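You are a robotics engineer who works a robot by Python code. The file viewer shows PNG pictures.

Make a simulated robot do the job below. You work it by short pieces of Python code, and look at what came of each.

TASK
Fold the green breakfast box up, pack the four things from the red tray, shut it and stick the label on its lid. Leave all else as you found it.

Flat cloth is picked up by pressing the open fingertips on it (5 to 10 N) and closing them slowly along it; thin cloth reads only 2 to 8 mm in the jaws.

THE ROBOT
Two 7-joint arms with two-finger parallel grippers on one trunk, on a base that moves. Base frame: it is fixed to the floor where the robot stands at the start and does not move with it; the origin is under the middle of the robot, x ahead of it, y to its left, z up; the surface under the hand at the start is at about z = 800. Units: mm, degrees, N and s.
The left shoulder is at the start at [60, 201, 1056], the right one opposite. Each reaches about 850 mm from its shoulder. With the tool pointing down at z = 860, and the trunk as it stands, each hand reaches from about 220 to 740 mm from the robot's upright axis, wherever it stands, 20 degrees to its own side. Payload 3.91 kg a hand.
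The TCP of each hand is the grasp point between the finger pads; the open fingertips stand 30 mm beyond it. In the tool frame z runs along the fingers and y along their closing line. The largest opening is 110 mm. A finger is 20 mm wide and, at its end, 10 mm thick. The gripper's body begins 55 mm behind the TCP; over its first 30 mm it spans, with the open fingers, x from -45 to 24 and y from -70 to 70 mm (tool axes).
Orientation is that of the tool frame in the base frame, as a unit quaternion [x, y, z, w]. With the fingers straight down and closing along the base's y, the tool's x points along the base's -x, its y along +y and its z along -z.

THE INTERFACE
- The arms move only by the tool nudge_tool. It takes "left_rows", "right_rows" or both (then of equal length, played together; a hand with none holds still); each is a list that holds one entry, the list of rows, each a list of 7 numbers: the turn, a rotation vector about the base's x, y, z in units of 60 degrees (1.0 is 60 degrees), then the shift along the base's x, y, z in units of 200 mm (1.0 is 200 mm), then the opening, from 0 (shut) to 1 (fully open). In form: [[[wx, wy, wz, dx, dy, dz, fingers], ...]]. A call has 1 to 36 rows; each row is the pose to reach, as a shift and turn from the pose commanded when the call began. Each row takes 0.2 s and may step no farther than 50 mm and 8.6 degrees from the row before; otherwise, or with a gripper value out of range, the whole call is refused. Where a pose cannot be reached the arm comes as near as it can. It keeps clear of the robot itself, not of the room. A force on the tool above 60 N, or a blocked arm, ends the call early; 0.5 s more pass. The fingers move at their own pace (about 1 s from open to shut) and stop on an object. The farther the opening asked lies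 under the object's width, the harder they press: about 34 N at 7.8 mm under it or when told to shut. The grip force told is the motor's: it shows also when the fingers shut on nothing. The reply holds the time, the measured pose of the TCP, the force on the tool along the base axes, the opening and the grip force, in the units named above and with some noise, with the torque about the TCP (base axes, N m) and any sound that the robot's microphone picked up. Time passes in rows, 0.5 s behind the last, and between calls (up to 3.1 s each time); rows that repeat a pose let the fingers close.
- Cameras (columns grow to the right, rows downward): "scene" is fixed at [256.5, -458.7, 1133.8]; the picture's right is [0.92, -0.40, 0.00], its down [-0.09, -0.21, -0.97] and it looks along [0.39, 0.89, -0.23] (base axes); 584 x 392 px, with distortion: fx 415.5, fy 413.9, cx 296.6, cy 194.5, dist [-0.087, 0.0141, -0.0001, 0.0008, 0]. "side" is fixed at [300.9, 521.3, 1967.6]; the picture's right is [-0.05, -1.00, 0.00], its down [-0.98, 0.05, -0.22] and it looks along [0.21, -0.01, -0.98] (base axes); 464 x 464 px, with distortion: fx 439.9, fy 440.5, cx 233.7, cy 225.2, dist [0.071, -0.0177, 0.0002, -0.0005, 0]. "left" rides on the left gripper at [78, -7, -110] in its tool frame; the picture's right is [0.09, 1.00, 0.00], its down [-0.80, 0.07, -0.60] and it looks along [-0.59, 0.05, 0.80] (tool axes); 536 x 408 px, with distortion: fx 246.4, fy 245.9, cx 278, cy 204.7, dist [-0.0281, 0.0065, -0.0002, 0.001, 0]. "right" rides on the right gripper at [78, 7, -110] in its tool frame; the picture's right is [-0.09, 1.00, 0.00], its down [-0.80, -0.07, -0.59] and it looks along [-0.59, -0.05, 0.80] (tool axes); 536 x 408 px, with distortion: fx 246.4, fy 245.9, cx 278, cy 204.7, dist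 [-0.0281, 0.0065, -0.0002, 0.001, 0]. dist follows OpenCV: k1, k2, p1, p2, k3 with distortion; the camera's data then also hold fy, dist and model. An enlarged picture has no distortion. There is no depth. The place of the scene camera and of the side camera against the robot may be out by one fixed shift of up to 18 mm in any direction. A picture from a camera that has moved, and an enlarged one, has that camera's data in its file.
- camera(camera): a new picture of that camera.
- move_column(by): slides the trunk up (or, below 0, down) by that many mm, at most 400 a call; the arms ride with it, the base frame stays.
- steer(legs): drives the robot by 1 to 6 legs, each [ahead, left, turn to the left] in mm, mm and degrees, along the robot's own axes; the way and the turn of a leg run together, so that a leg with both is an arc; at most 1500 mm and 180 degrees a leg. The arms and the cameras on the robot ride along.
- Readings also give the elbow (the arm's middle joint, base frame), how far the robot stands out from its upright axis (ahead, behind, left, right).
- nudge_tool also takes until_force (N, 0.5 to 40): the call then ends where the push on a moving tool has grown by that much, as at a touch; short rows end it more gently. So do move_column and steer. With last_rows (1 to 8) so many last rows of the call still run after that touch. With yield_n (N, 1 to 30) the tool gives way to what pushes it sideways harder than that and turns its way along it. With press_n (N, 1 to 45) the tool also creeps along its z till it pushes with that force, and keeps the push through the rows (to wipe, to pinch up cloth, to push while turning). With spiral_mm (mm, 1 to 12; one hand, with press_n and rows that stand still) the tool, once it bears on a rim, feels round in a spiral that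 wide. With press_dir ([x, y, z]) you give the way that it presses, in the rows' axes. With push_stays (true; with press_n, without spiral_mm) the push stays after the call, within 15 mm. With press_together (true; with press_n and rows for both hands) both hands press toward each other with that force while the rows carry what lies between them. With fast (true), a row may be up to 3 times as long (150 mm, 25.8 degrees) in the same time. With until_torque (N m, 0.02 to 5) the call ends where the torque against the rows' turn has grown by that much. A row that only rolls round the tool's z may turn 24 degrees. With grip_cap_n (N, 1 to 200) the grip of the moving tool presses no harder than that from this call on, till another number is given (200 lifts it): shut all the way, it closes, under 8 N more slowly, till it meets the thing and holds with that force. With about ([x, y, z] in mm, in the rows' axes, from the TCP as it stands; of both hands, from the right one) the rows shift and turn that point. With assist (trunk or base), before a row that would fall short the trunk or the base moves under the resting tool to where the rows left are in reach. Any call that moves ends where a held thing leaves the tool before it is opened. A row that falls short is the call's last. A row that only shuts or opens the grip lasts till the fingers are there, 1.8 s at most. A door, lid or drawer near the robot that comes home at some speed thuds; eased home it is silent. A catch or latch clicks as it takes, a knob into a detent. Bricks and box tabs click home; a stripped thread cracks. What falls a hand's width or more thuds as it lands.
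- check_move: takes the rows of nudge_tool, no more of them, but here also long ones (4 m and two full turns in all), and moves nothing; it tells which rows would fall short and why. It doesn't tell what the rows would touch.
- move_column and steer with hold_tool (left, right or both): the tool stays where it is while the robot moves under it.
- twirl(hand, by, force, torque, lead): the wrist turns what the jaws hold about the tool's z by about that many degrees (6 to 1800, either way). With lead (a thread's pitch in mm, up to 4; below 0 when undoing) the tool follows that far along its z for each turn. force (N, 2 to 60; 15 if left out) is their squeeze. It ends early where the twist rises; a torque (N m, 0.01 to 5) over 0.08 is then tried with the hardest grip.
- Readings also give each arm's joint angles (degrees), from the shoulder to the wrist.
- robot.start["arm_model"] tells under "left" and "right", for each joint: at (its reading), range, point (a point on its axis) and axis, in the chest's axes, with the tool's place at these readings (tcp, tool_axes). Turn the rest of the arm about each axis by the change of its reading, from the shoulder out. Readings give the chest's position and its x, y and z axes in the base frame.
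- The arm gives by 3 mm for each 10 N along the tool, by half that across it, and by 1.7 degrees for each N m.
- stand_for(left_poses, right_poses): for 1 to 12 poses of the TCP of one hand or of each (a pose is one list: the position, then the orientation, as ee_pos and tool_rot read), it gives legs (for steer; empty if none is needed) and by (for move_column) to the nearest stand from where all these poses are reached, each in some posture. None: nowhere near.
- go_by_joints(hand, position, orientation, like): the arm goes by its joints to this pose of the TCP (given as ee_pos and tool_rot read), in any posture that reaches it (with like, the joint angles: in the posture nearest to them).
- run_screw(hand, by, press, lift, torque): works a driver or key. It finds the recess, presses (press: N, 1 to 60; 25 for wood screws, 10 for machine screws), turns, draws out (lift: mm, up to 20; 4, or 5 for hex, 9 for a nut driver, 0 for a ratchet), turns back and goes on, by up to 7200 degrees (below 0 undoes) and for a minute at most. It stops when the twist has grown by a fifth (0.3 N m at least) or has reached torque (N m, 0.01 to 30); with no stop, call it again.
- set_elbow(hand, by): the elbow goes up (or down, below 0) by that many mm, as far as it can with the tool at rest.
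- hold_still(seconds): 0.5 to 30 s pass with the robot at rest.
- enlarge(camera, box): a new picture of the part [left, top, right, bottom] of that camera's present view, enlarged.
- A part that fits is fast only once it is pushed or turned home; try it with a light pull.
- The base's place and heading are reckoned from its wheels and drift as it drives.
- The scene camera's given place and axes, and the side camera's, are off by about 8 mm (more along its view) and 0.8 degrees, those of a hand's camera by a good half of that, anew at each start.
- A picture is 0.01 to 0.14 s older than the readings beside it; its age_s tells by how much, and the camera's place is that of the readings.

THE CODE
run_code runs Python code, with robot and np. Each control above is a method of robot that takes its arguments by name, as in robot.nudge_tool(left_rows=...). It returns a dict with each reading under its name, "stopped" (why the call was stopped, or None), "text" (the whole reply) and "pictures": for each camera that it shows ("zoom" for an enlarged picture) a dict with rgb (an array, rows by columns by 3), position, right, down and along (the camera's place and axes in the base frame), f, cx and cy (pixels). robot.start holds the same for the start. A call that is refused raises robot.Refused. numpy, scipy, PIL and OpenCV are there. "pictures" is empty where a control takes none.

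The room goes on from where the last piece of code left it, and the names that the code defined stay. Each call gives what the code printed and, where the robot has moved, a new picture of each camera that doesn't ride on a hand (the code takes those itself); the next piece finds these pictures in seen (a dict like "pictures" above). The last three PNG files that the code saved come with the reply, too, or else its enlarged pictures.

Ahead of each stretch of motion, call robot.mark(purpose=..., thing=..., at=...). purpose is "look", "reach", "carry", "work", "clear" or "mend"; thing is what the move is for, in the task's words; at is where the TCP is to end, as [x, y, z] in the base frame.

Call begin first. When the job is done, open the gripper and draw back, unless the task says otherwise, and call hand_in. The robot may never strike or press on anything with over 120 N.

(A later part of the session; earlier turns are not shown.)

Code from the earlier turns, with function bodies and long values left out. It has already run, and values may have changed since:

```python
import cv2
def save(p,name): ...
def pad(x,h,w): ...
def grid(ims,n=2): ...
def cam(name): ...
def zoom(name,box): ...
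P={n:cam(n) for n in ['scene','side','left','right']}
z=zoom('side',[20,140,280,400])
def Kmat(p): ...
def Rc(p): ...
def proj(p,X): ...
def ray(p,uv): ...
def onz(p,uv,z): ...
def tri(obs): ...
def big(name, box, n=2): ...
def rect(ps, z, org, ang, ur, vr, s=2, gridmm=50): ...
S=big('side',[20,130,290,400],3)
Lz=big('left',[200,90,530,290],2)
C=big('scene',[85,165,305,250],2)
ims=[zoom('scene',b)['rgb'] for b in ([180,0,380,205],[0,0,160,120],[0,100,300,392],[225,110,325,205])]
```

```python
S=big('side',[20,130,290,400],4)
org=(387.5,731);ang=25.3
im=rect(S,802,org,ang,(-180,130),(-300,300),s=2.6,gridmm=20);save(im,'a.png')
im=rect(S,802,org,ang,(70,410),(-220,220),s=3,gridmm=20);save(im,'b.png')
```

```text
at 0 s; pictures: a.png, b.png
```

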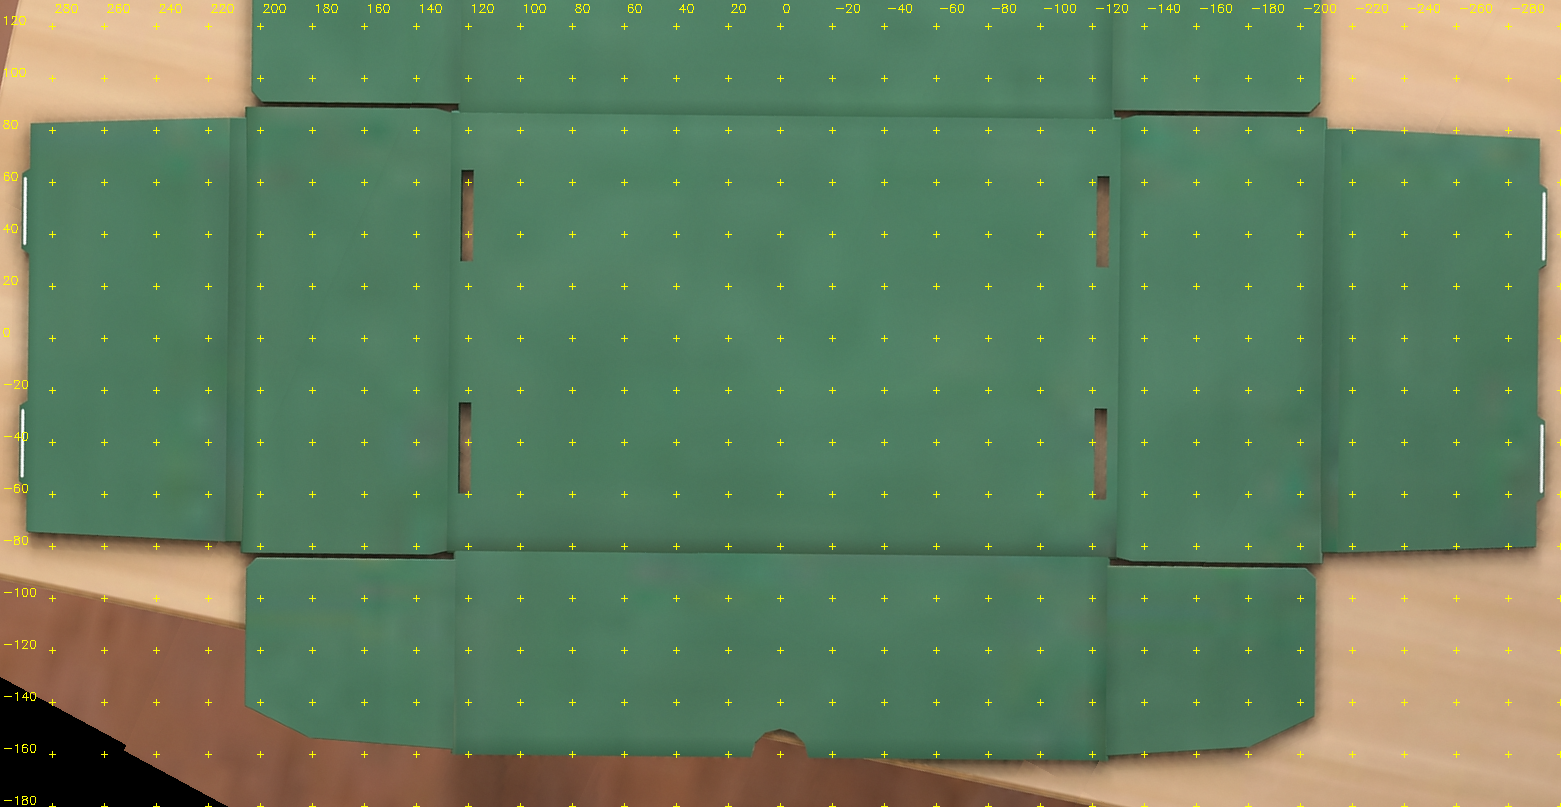

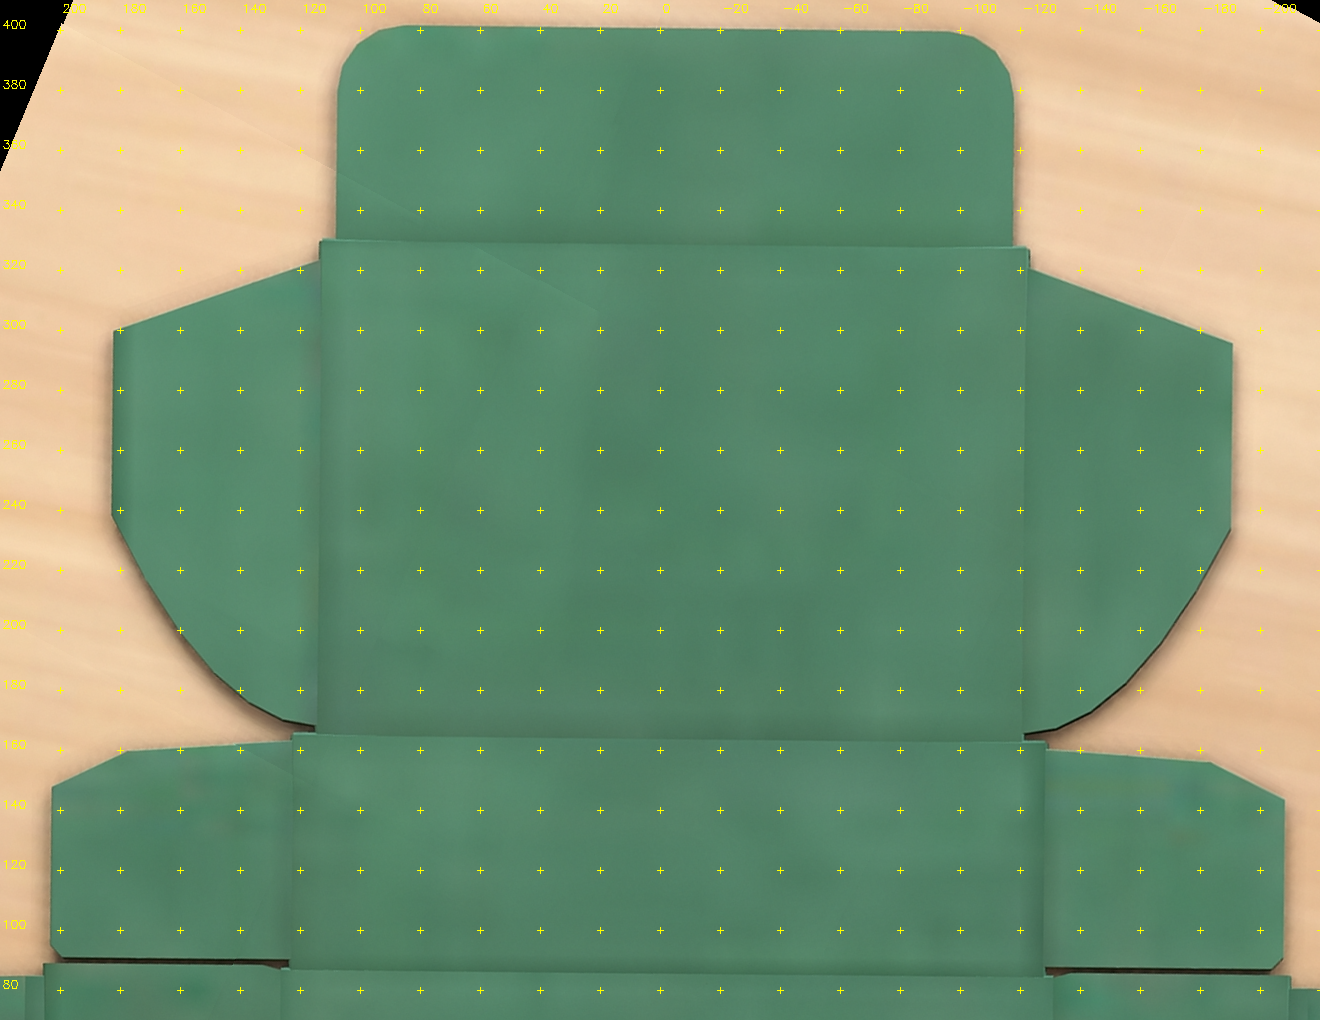

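```python
src=r'''
import numpy as np, cv2
from scipy.spatial.transform import Rotation as Rot
from scipy.optimize import least_squares
def Rv(axis,deg):
    a=np.array(axis,float);return Rot.from_rotvec(a/np.linalg.norm(a)*np.radians(deg)).as_matrix()
def T(R=None,p=None):
    M=np.eye(4)
    if R is not None:M[:3,:3]=R
    if p is not None:M[:3,3]=p
    return M
def ap(M,X): return np.array(X,float)@M[:3,:3].T+M[:3,3]
def hinge(pt,axis,deg):
    R=Rv(axis,deg);pt=np.array(pt,float);return T(R,pt-R@pt)
D=dict(a=84.,b=128.5,H=78.5,fw=125.5,ev=205.5,s1=207.5,s2=214.,s3=290.,l1=327.,lw=118.,fv=187.,t1=398.5,tw=113.,hz=1.5,th=3.)
def panels():
    d=D;a,b,H,fw,ev=d['a'],d['b'],d['H'],d['fw'],d['ev'];h=d['hz'];k=a+H
    P={}
    P['base']=(None,None,None,[(-a,-b),(a,-b),(a,b),(-a,b)])
    P['F']=('base',(-a,0,h),(0,1,0),[(-a,-fw),(-a,fw),(-k,fw),(-k,-fw)])
    P['B']=('base',(a,0,h),(0,-1,0),[(a,-fw),(a,fw),(k,fw),(k,-fw)])
    P['lid']=('B',(k,0,h),(0,-1,0),[(k,-d['lw']),(k,d['lw']),(d['l1'],d['lw']),(d['l1'],-d['lw'])])
    t1,tw=d['t1'],d['tw']
    P['tuck']=('lid',(d['l1'],0,h),(0,-1,0),[(d['l1'],-tw),(d['l1'],tw),(t1-21,tw),(t1-6,tw-6),(t1,tw-21),(t1,-tw+21),(t1-6,-tw+6),(t1-21,-tw)])
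    for n,s in (('L',1),('R',-1)):
        for w,g in (('F',-1),('B',1)):
            P['e'+w+n]=(w,(0,s*fw,h),(s,0,0),[(g*u,s*v) for u,v in [(a+3,fw),(a+3,ev-4),(a+7,ev),(k-17.5,ev),(k-5.5,ev-25.5),(k-2,fw)]])
        P['S'+n]=('base',(0,s*b,h),(s,0,0),[(-a-1.5,s*b),(a+1.5,s*b),(a+1.5,s*d['s1']),(-a-1.5,s*d['s1'])])
        P['sp'+n]=('S'+n,(0,s*d['s1'],h),(s,0,0),[(-a+2.5,s*d['s1']),(a-2.5,s*d['s1']),(a-2.5,s*d['s2']),(-a+2.5,s*d['s2'])])
        P['I'+n]=('sp'+n,(0,s*d['s2'],h),(s,0,0),[(-a+2.5,s*d['s2']),(a-2.5,s*d['s2']),(a-5.5,s*d['s3']),(-a+5.5,s*d['s3'])])
        lw,fv,l1=d['lw'],d['fv'],d['l1']
        P['f'+n]=('lid',(0,s*lw,h),(s,0,0),[(u,s*v) for u,v in [(k+2.5,lw),(k+4.5,lw+11.5),(k+10.5,lw+23),(k+20.5,lw+34.5),(k+34,lw+46),(k+51,lw+57.5),(k+71.5,fv),(l1-32,fv),(l1-7,lw)]])
    return P
def frames(ang,TB=np.eye(4)):
    P=panels();F={}
    for n,(par,pt,ax,poly) in P.items():
        F[n]=TB if par is None else F[par]@hinge(pt,ax,ang.get(n,0.))
    return F
def polys(ang,TB=np.eye(4),z=3.):
    P=panels();F=frames(ang,TB)
    return {n:ap(F[n],[(u,v,z) for u,v in P[n][3]]) for n in P}
def TBox(x,y,z,yaw): return T(Rv((0,0,1),yaw),(x,y,z))
'''
open('model.py','w').write(src);exec(src)
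def overlay(p,pl,col=(255,255,0),s=1,im=None):
    if im is None: im=cv2.resize(p['rgb'],None,fx=s,fy=s,interpolation=cv2.INTER_CUBIC) if s!=1 else p['rgb'].copy()
    for q in (pl.values() if isinstance(pl,dict) else pl):
        q=np.array(q);pts=np.vstack([np.linspace(q[i],q[(i+1)%len(q)],6) for i in range(len(q))])
        if ((pts-p['position'])@p['along']).min()<10: continue
        uv=(proj(p,pts)+.5)*s-.5
        if np.abs(uv).max()>2e4: continue
        cv2.polylines(im,[np.round(uv*16).astype(np.int32)],True,col,1,cv2.LINE_AA,4)
    return im
def boxfaces(lo,hi):
    (a,b,c),(d,e,f)=lo,hi
    return [np.array(x,float) for x in ([(a,b,c),(d,b,c),(d,e,c),(a,e,c)],[(a,b,f),(d,b,f),(d,e,f),(a,e,f)],[(a,b,c),(d,b,c),(d,b,f),(a,b,f)],[(a,e,c),(d,e,c),(d,e,f),(a,e,f)])]
def gboxes(op,side=1):
    h=op/2;B=[]
    for s in (1,-1):
        for (t,w,z0,z1) in ((10,10,4,30),(15,11,-42,4),(16,13,-55,-42)):
            B.append(((-w,min(s*h,s*(h+t)),z0),(w,max(s*h,s*(h+t)),z1)))
    B.append(((-22,-58,-75),(22,58,-55)))
    B.append(((-27,-60,-105),(27,60,-75)))
    B.append(((-45,-25,-100),(-22,25,-58)))
    B.append(((-42,-42,-250),(42,42,-105)))
    B.append(((40,-12-7*side,-138),(75,12-7*side,-126)))
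    B.append(((66,-22-7*side,-140),(108,22-7*side,-102)))
    return B
def TT(r,hand): return T(Rot.from_quat(r[hand+'_tool_rot']).as_matrix(),r[hand+'_ee_pos'])
def gpolys(M,op,side=1): return [ap(M,f) for lo,hi in gboxes(op,side) for f in boxfaces(lo,hi)]
st=robot.start
z1=zoom('scene',[170,0,370,205]);z2=zoom('scene',[0,0,160,120]);z3=zoom('side',[150,360,270,464])
save(overlay(z1,gpolys(TT(st,'right'),110,-1),s=2.5),'a.png')
save(overlay(z2,gpolys(TT(st,'left'),110,1),s=2.5),'b.png')
save(overlay(z3,gpolys(TT(st,'left'),110,1),s=2),'c.png')
```

```text
at 0 s; pictures: a.png, b.png, c.png
```

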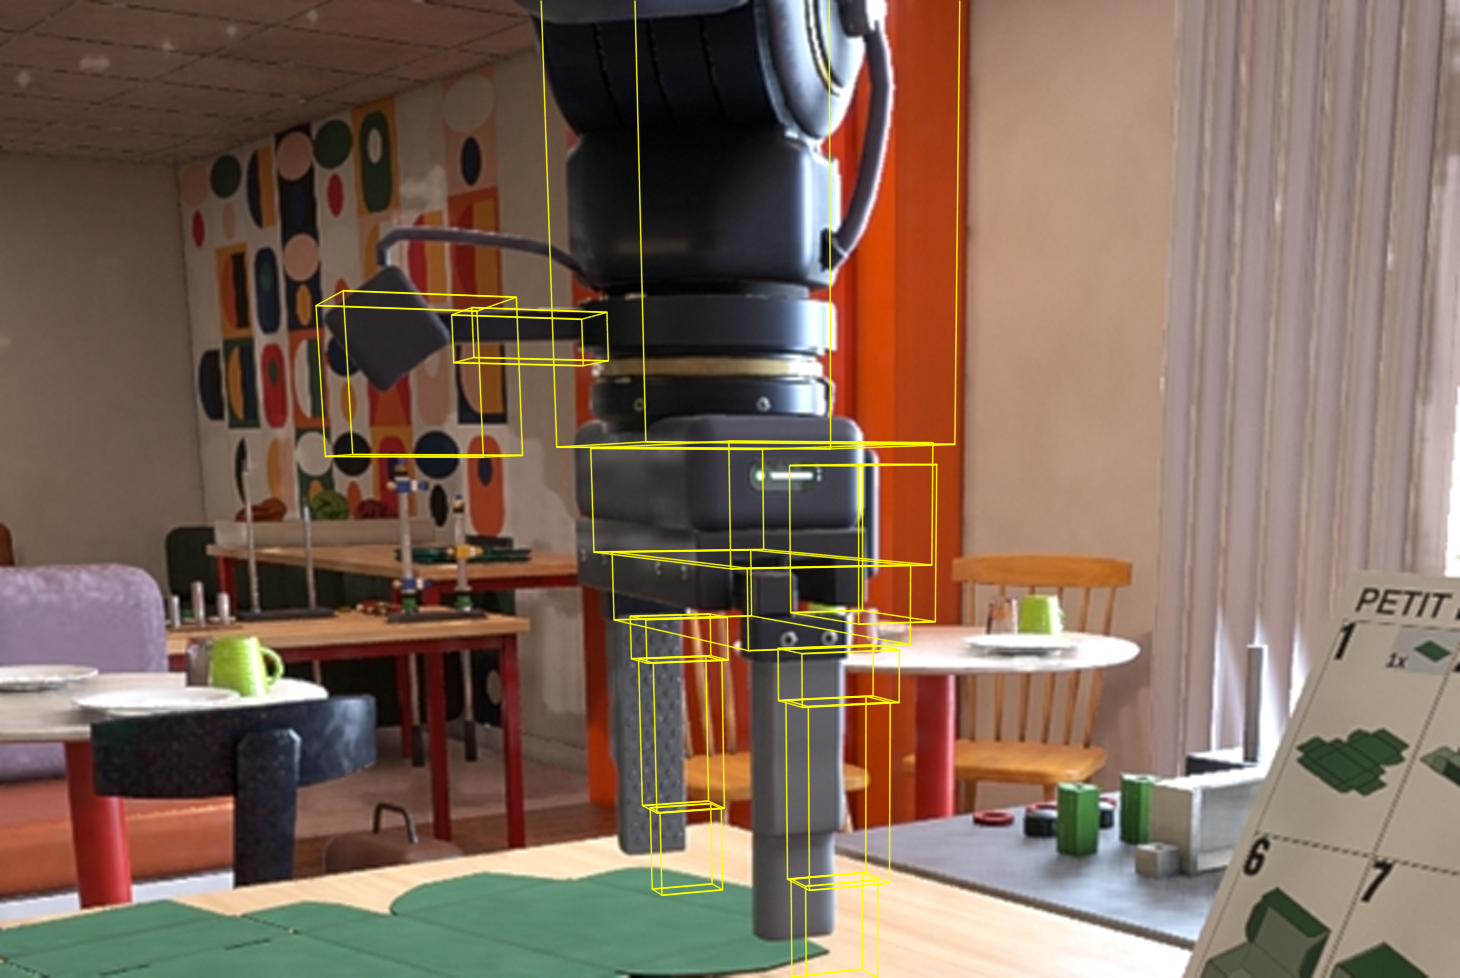

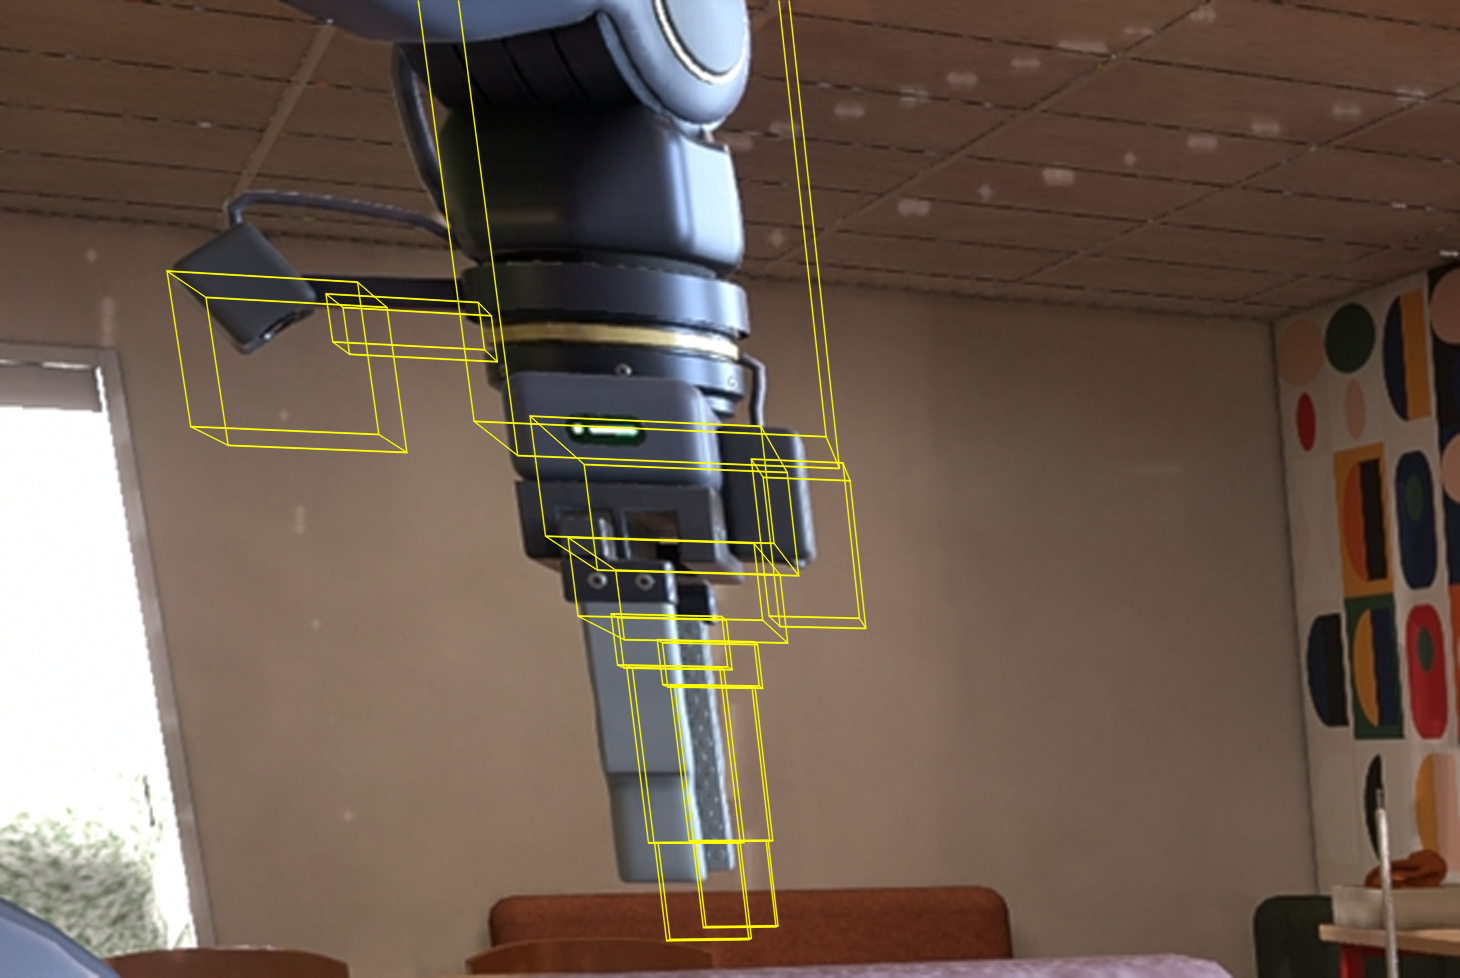

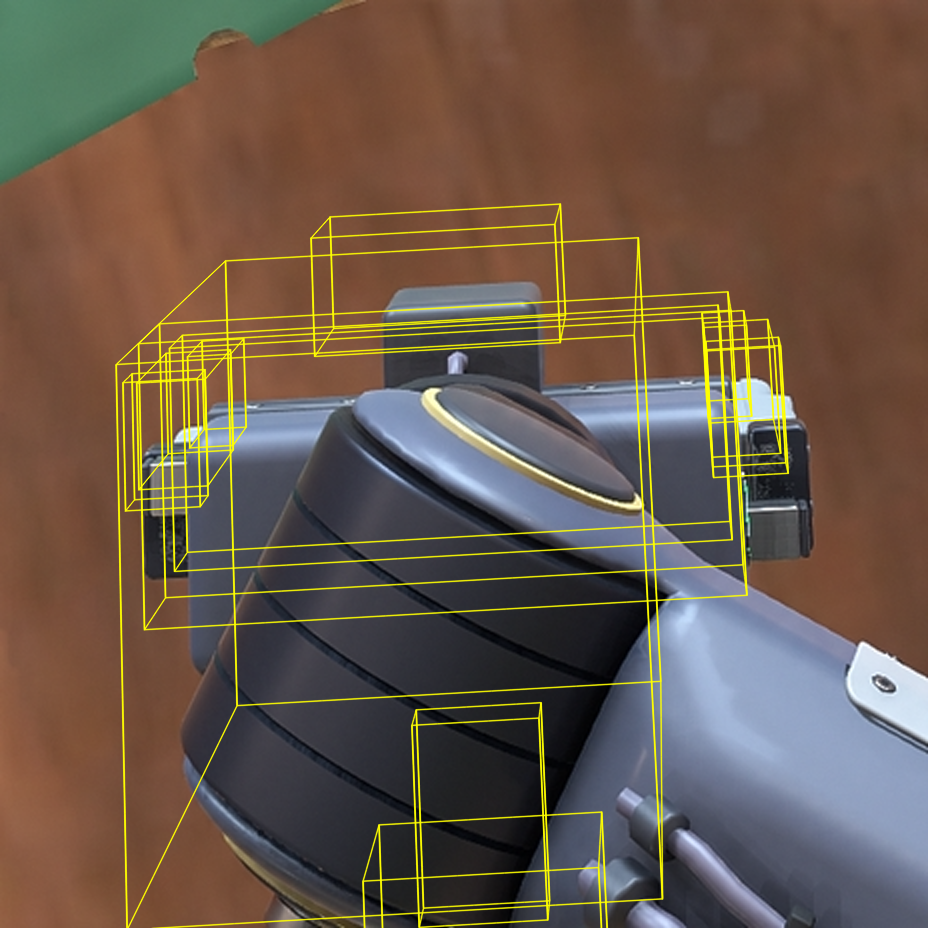

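```python
def gboxes(op,side=1):
    h=op/2;B=[]
    for s in (1,-1):
        for (t,w,z0,z1) in ((10,10,2,30),(14,11,-44,2),(16,13,-55,-44)):
            B.append(((-w,min(s*h,s*(h+t)),z0),(w,max(s*h,s*(h+t)),z1)))
    B.append(((-24,-59,-105),(24,59,-55)))
    B.append(((-45,-17,-92),(-24,17,-56)))
    B.append(((-36,-36,-175),(36,36,-105)))
    B.append(((-45,-45,-250),(45,45,-175)))
    B.append(((36,-8-7*side,-133),(75,8-7*side,-123)))
    B.append(((70,-16-7*side,-147),(108,16-7*side,-108)))
    return B
CAL={n:np.zeros(6) for n in ['scene','side','left','right']}
def cor(p,d=None,name=None):
    if d is None: d=CAL[name or p['name']]
    q=dict(p);R0=Rc(p);R=Rot.from_rotvec(np.radians(d[:3])).as_matrix()@R0
    q['position']=p['position']+R0.T@d[3:];q['right'],q['down'],q['along']=R;return q
def cam(name):
    p=robot.camera(camera=name)['pictures'][name];p['name']=name;return p
def zoom(name,box):
    p=robot.enlarge(camera=name,box=[float(b) for b in box])['pictures']['zoom'];p['name']=name;return p
for n in P:P[n]['name']=n
zl=zoom('left',[165,145,225,205]);zl2=zoom('left',[340,160,400,220]);zr=zoom('right',[160,150,220,210]);zr2=zoom('right',[345,135,405,195])
ims=[overlay(z,gpolys(TT(st,z['name']),110)[:24]) for z in (zl,zl2,zr,zr2)]
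save(cv2.resize(grid(ims),None,fx=1.4,fy=1.4,interpolation=cv2.INTER_CUBIC),'a.png')
save(cv2.resize(grid([z['rgb'] for z in (zl,zl2,zr,zr2)]),None,fx=1.4,fy=1.4,interpolation=cv2.INTER_CUBIC),'b.png')
z4=zoom('scene',[235,150,305,200]);z5=zoom('scene',[55,75,105,115])
save(cv2.resize(grid([z4['rgb'],z5['rgb']]),None,fx=1.3,fy=1.3,interpolation=cv2.INTER_CUBIC),'c.png')
print(zl['rgb'].shape,zl['f'],z4['f'])
```

```text
(408, 536, 3) 1659.4 3230.9
at 0 s; pictures: a.png, b.png, c.png
```

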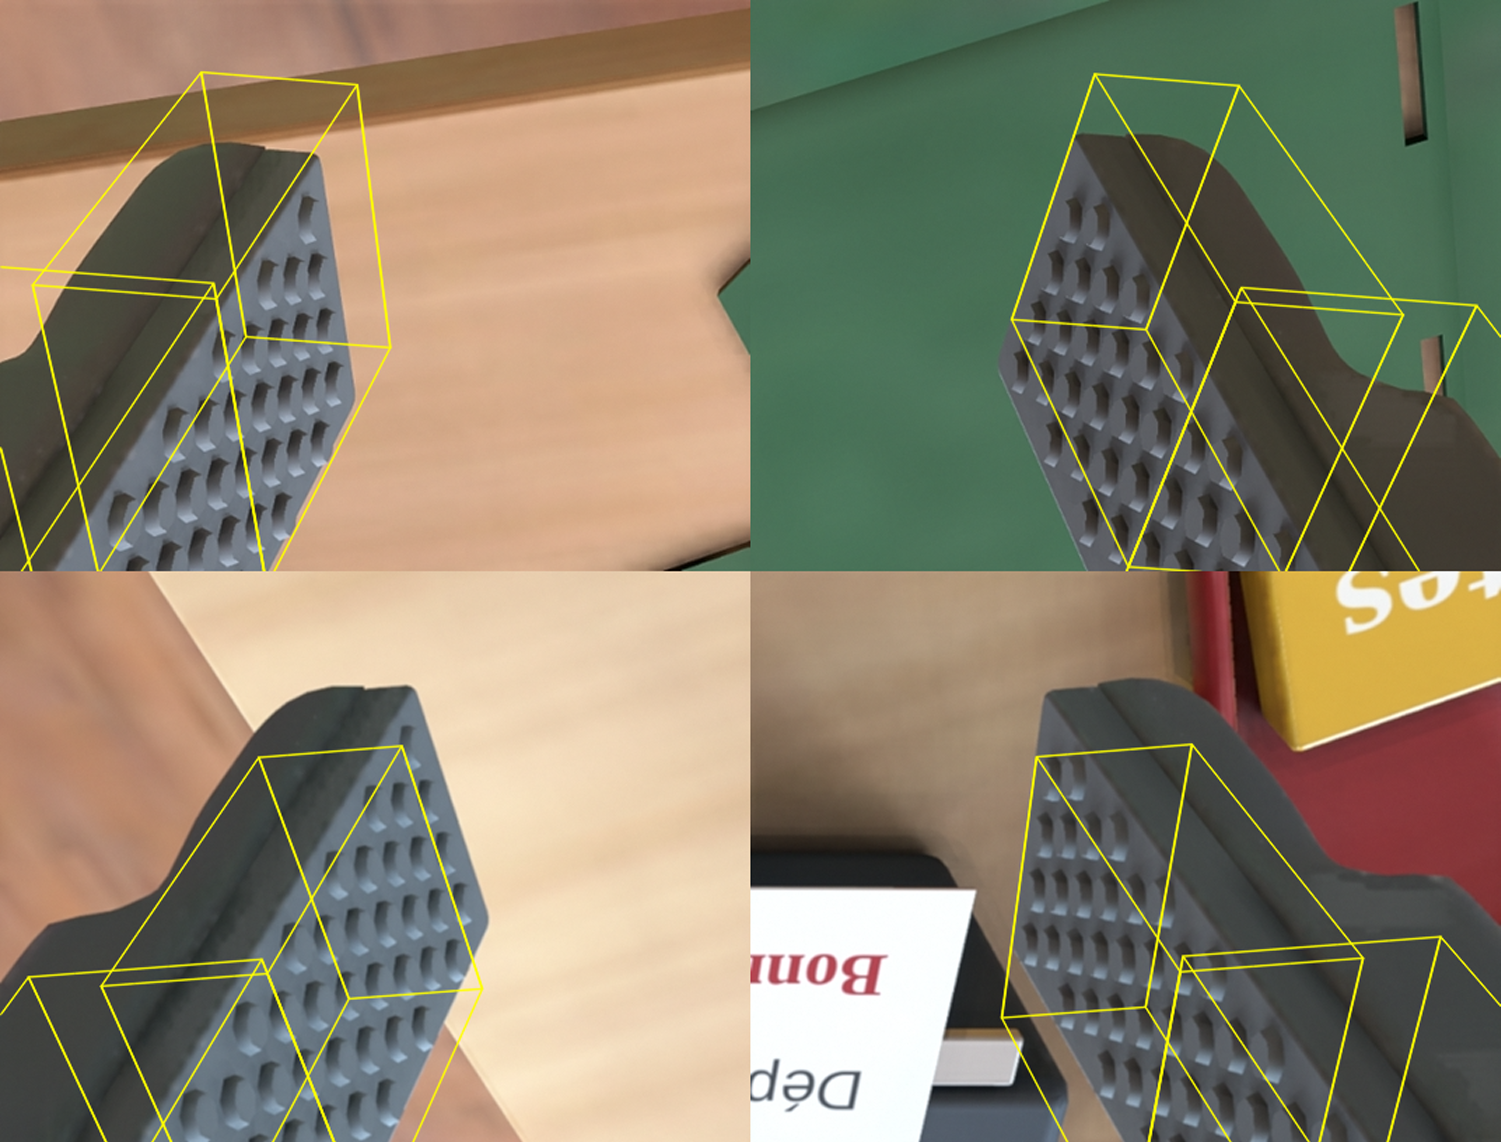

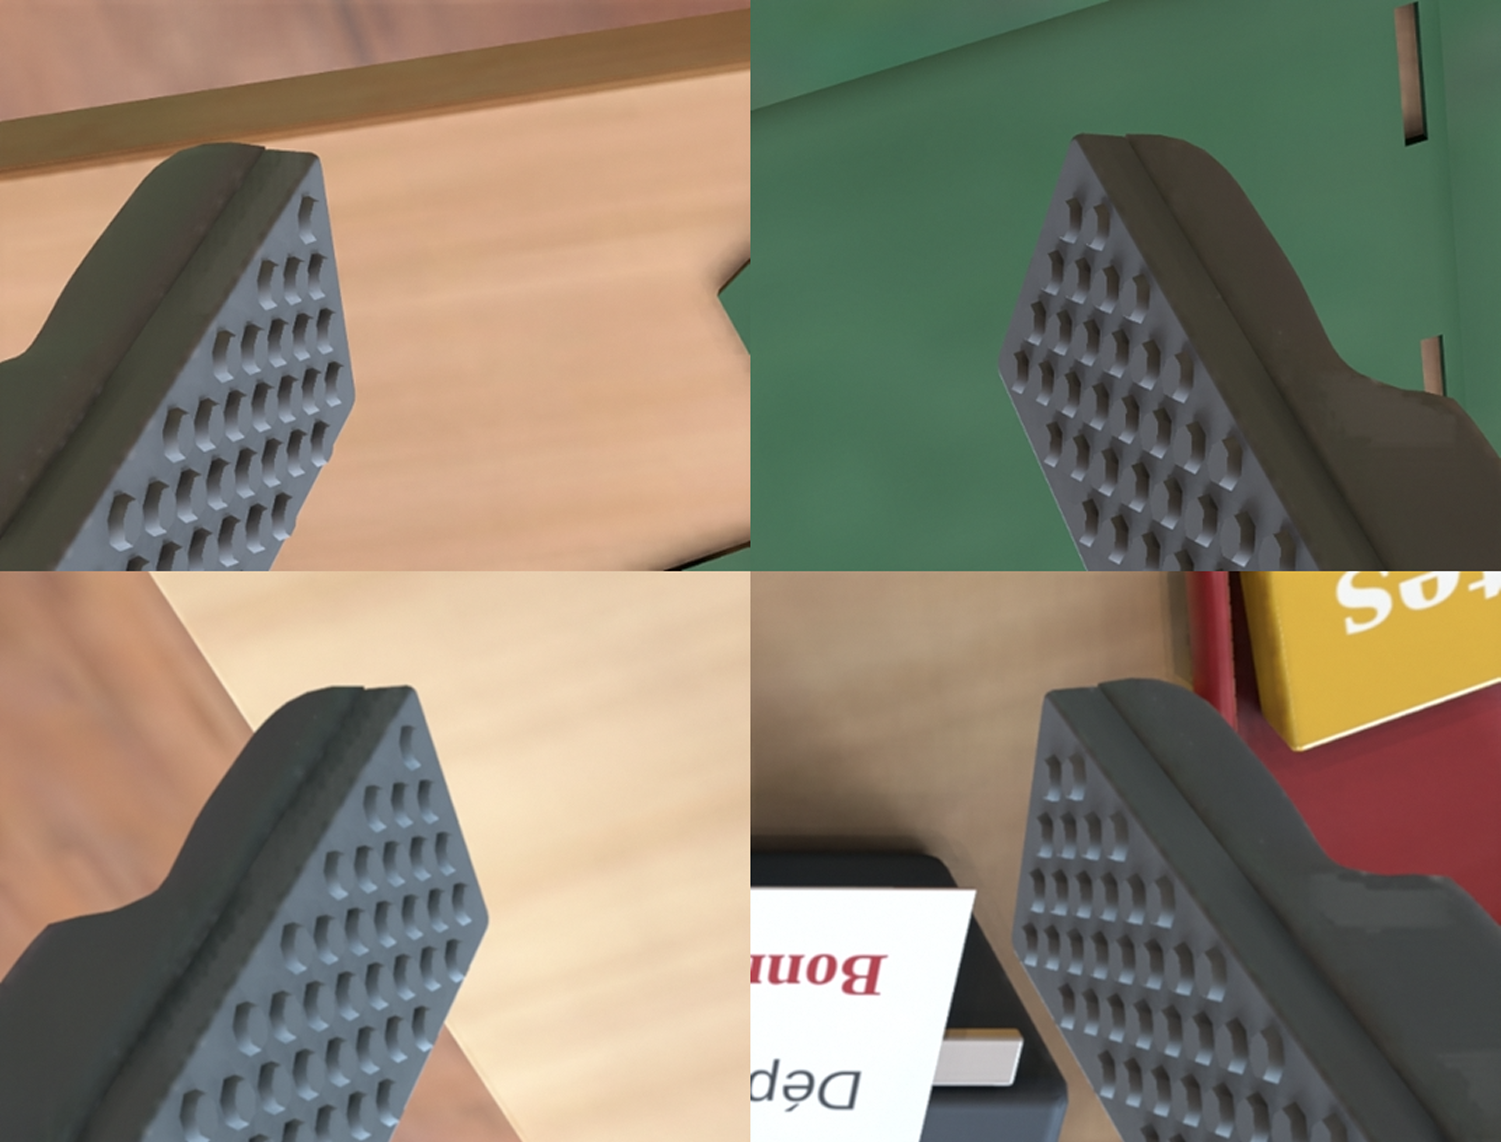

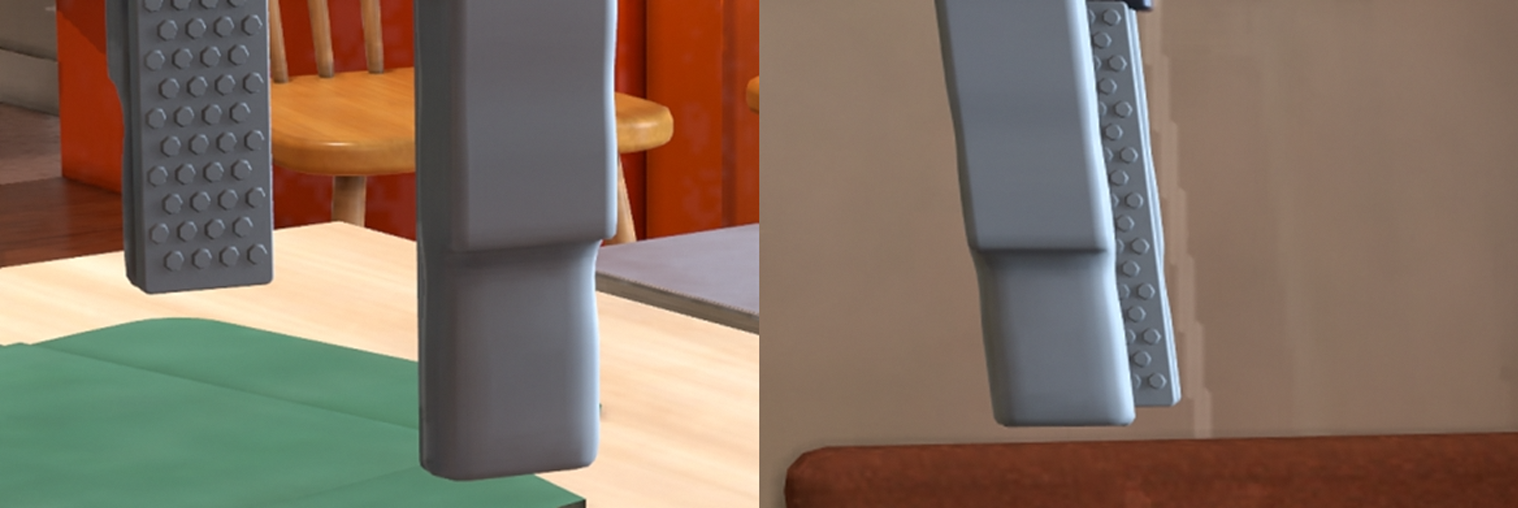

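```python
from scipy.ndimage import map_coordinates, gaussian_filter1d
def g14(x,y,i,j,s=1.4,W=536,H=408): return [(x+.5)/s-.5-i*W,(y+.5)/s-.5-j*H]
TL,TR_=TT(st,'left'),TT(st,'right')
ANCH=[(zl,g14(319,153,0,0),ap(TL,[9.3,-55.5,29.8]),3),(zl,g14(356,398,0,0),ap(TL,[-9.3,-55.5,29.8]),3),
(zl2,g14(1075,133,1,0),ap(TL,[9.3,55.5,29.8]),3),(zl2,g14(997,368,1,0),ap(TL,[-9.3,55.5,29.8]),3),
(zr,g14(413,684,0,1),ap(TR_,[9.3,-55.5,29.8]),3),(zr,g14(490,921,0,1),ap(TR_,[-9.3,-55.5,29.8]),3),
(zr2,g14(1045,689,1,1),ap(TR_,[9.3,55.5,29.8]),3),(zr2,g14(1012,947,1,1),ap(TR_,[-9.3,55.5,29.8]),3)]
ANS=[(z4,g14(146,294,0,0,1.3,584,391),ap(TR_,[9.3,55.5,29.8]),3),(z4,g14(273,284,0,0,1.3,584,391),ap(TR_,[-9.3,55.5,29.8]),3),
(z4,g14(419,468,0,0,1.3,584,391),ap(TR_,[9.3,-55.5,29.8]),4),(z5,g14(1182,405,1,0,1.3,584,391),ap(TL,[-9.3,55.5,29.8]),3)]
def segs():
    # free edges of the flat blank: (panel, p0, p1)
    Pn=panels();E=[]
    def add(n,i,j): E.append((n,np.array(Pn[n][3][i]),np.array(Pn[n][3][j])))
    k=D['a']+D['H']
    E.append(('F',np.array([-k,D['fw']]),np.array([-k,16.])));E.append(('F',np.array([-k,-D['fw']]),np.array([-k,-16.])))
    for n in 'LR':
        s=1 if n=='L' else -1
        for w in 'FB':
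            for i in (2,3,4): add('e'+w+n,i,i+1)
        add('I'+n,1,2);add('I'+n,3,0)
        for u0,u1 in ((-78,-63),(-27,27),(63,78)): E.append(('I'+n,np.array([u0,s*D['s3']]),np.array([u1,s*D['s3']])))
        add('f'+n,6,7);add('f'+n,7,8)
    add('tuck',1,2);add('tuck',4,5);add('tuck',7,0)
    return E
def samples(ang={},TB=np.eye(4),E=None,n=5):
    F=frames(ang,TB);Pn=panels();X=[];N=[]
    for nm,p0,p1 in (E or segs()):
        c=np.mean(Pn[nm][3],0);t=(p1-p0)/np.linalg.norm(p1-p0);nn=np.array([t[1],-t[0]])
        if nn@(p0-c)<0: nn=-nn
        for f in np.linspace(.15,.85,n):
            q=p0+(p1-p0)*f;X.append(ap(F[nm],[*q,3.]));N.append([F[nm][:3,:3]@[*t,0],F[nm][:3,:3]@[*nn,0]])
    return np.array(X),np.array(N)
def green(p):
    if 'gr' not in p:
        f=p['rgb'].astype(float);p['gr']=np.clip((f[...,1]-f[...,0]),-5,200)
    return p['gr']
def findedges(p,X,N,rng=4):
    q=cor(p);G=green(p);h,w=G.shape;out=[]
    ok=((X-q['position'])@q['along'])>30
    a=proj(q,X);t=proj(q,X+N[:,0])-a;o=proj(q,X+N[:,1])-a
    for i in range(len(X)):
        if not ok[i]: continue
        tt=t[i]/np.linalg.norm(t[i]);nn=np.array([tt[1],-tt[0]]);sc=nn@o[i]
        if sc<0: nn=-nn;sc=-sc
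        L=max(rng*sc,4)+3;ss=np.arange(-L,L,.25);pts=a[i]+ss[:,None]*nn
        if pts.min()<1 or pts[:,0].max()>w-2 or pts[:,1].max()>h-2: continue
        pr=np.mean([map_coordinates(G,[pts[:,1]+k*tt[1],pts[:,0]+k*tt[0]],order=1,mode='nearest') for k in (-1,0,1)],0)
        g0=np.median(pr[:8])
        if g0<18 or pr[:8].min()<.6*g0: continue
        idx=np.where(pr<g0*.5)[0]
        if len(idx)==0 or idx[0]<8: continue
        j=idx[0];s_=ss[j-1]+.25*(pr[j-1]-g0*.5)/(pr[j-1]-pr[j])
        out.append((i,a[i]+s_*nn,nn))
    return out
# coarse ties from the rectified views
def rw(px,py): return np.array([850-py/1.6,1100-px/1.6,802])
tie={'side':[((-78.5,-290),(1065,658)),((78.5,-290),(961,431)),((-78.5,290),(223,1046)),((78.5,290),(118,818)),((295,187),(123,432)),((295,-187),(665,183))],
'left':[((-78.5,-290),(1059,629)),((78.5,-290),(954,405)),((-78.5,290),(225,1020)),((78.5,290),(119,796)),((-145,-205.5),(983,781))],
'scene':[((-78.5,-290),(961,629)),((78.5,-290),(842,389)),((-78.5,290),(36,1041)),((295,-187),(505,122)),((-145,-205.5),(880,790))]}
TIES=[(P[n],proj(P[n],rw(*px))[0],uv) for n in tie for uv,px in tie[n]]
SIG={'scene':[.5]*3+[10]*3,'side':[.5]*3+[10]*3,'left':[.3]*3+[3]*3,'right':[.3]*3+[3]*3}
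names=['scene','side','left','right']
def res0(x):
    c={n:x[6*i:6*i+6] for i,n in enumerate(names)};TB=TBox(*x[24:28]);r=[]
    for n in names: r+=list(c[n]/SIG[n])
    for p,uv,X,s in ANCH+ANS: r+=list((proj(cor(p,c[p['name']]),X)[0]-uv)/s)
    for p,uv,m in TIES: r+=list((proj(cor(p,c[p['name']]),ap(TB,[*m,3]))[0]-uv)/.6)
    return np.array(r)
o=least_squares(res0,np.r_[np.zeros(24),390,730,800,24.7]);x=o.x
for i,n in enumerate(names): CAL[n]=x[6*i:6*i+6].copy();print(n,CAL[n].round(2))
BP=x[24:28].copy();print(BP,o.cost,np.sqrt(np.diag(np.linalg.inv(o.jac.T@o.jac)))[24:])
```

```text
scene [ 1.09 -0.23 -0.06  9.11  0.23 -9.26]
side [-0.23  0.13  0.14 -5.2  -9.27  5.39]
left [ 0.14 -0.3  -0.25  0.77 -4.15  0.13]
right [ 0.02  0.06 -0.06 -0.51  4.9  -1.42]
[403.80960838 736.86877552 796.31258926  24.88369476] 16.957520178459994 [1.18237173 1.69369803 1.12510621 0.14723762]
at 0 s; pictures: none, as the robot has not moved
```

```python
S0=big('side',[20,130,290,400],4);L0=big('left',[200,90,530,290],3);C0=big('scene',[88,172,300,245],3)
TRAY={'side':big('side',[255,130,425,300],2),'right':big('right',[270,50,530,250],2),'scene':big('scene',[200,205,400,315],2)}
TRAY1={'side':zoom('side',[275,150,375,280]),'right':zoom('right',[370,60,530,220]),'scene':zoom('scene',[205,212,350,290]),
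       'lside':zoom('side',[355,168,430,243]),'lright':zoom('right',[275,155,375,235]),'lscene':zoom('scene',[288,228,398,312])}
dk=['a','H','ev','s3','l1','fv','t1','tw']
def bundle(pics,it=2):
    global BP
    D0=dict(D)
    for k in range(it):
        X,N=samples({},TBox(*BP),n=7);ob=[(p,findedges(p,X,N,4 if k==0 else 2)) for p in pics]
        ob=[(p,np.array([e[0] for e in f]),np.array([e[1] for e in f]),np.array([e[2] for e in f])) for p,f in ob if f]
        def res(x):
            c={n:x[6*i:6*i+6] for i,n in enumerate(names)};r=[]
            for j,kk in enumerate(dk): D[kk]=x[28+j]
            X,_=samples({},TBox(*x[24:28]),n=7)
            for n in names: r+=list(c[n]/SIG[n])
            r+=[(x[28+j]-D0[kk])/3 for j,kk in enumerate(dk)]
            for p,uv,XX,s in ANCH+ANS: r+=list((proj(cor(p,c[p['name']]),XX)[0]-uv)/s)
            for p,ii,uv,nn in ob:
                e=((proj(cor(p,c[p['name']]),X[ii])-uv)*nn).sum(1)/2.
                r+=list(np.sign(e)*np.sqrt(2*np.log1p(e*e/2)))
            return np.array(r)
        o=least_squares(res,np.r_[np.concatenate([CAL[n] for n in names]),BP,[D[kk] for kk in dk]]);x=o.x;res(x)
        for i,n in enumerate(names): CAL[n]=x[6*i:6*i+6].copy()
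        BP=x[24:28].copy()
    print({n:CAL[n].round(2) for n in names},BP.round(2),o.cost,len(o.fun),{k:round(v,1) for k,v in D.items()})
    print(np.sqrt(np.diag(np.linalg.inv(o.jac.T@o.jac)))[24:].round(2))
bundle(S0+L0+C0)
pl=polys({},TBox(*BP))
save(overlay(cor(zoom('side',[20,140,280,400])),pl,s=2.5),'a.png')
save(overlay(cor(zoom('left',[200,90,530,290])),pl,s=2.5),'b.png')
save(overlay(cor(zoom('scene',[88,150,300,260])),pl,s=2.5),'c.png')
```

```text
{'scene': array([ 0.86, -0.1 , -0.01,  9.72,  2.43, -1.03]), 'side': array([-0.29,  0.06,  0.4 , -6.57, -8.14,  9.63]), 'left': array([ 0.41, -0.12, -0.06,  1.4 , -4.92, -0.22]), 'right': array([ 0.02,  0.06, -0.06, -0.51,  4.9 , -1.42])} [403.31 734.68 799.76  25.15] 31.68422672652037 768 {'a': np.float64(83.2), 'b': 128.5, 'H': np.float64(78.0), 'fw': 125.5, 'ev': np.float64(203.9), 's1': 207.5, 's2': 214.0, 's3': np.float64(288.0), 'l1': np.float64(326.4), 'lw': 118.0, 'fv': np.float64(185.2), 't1': np.float64(397.2), 'tw': np.float64(111.9), 'hz': 1.5, 'th': 3.0}
[0.7  0.78 0.52 0.09 0.18 0.18 0.31 0.43 0.64 0.36 0.83 0.28]
at 0 s; pictures: a.png, b.png, c.png
```

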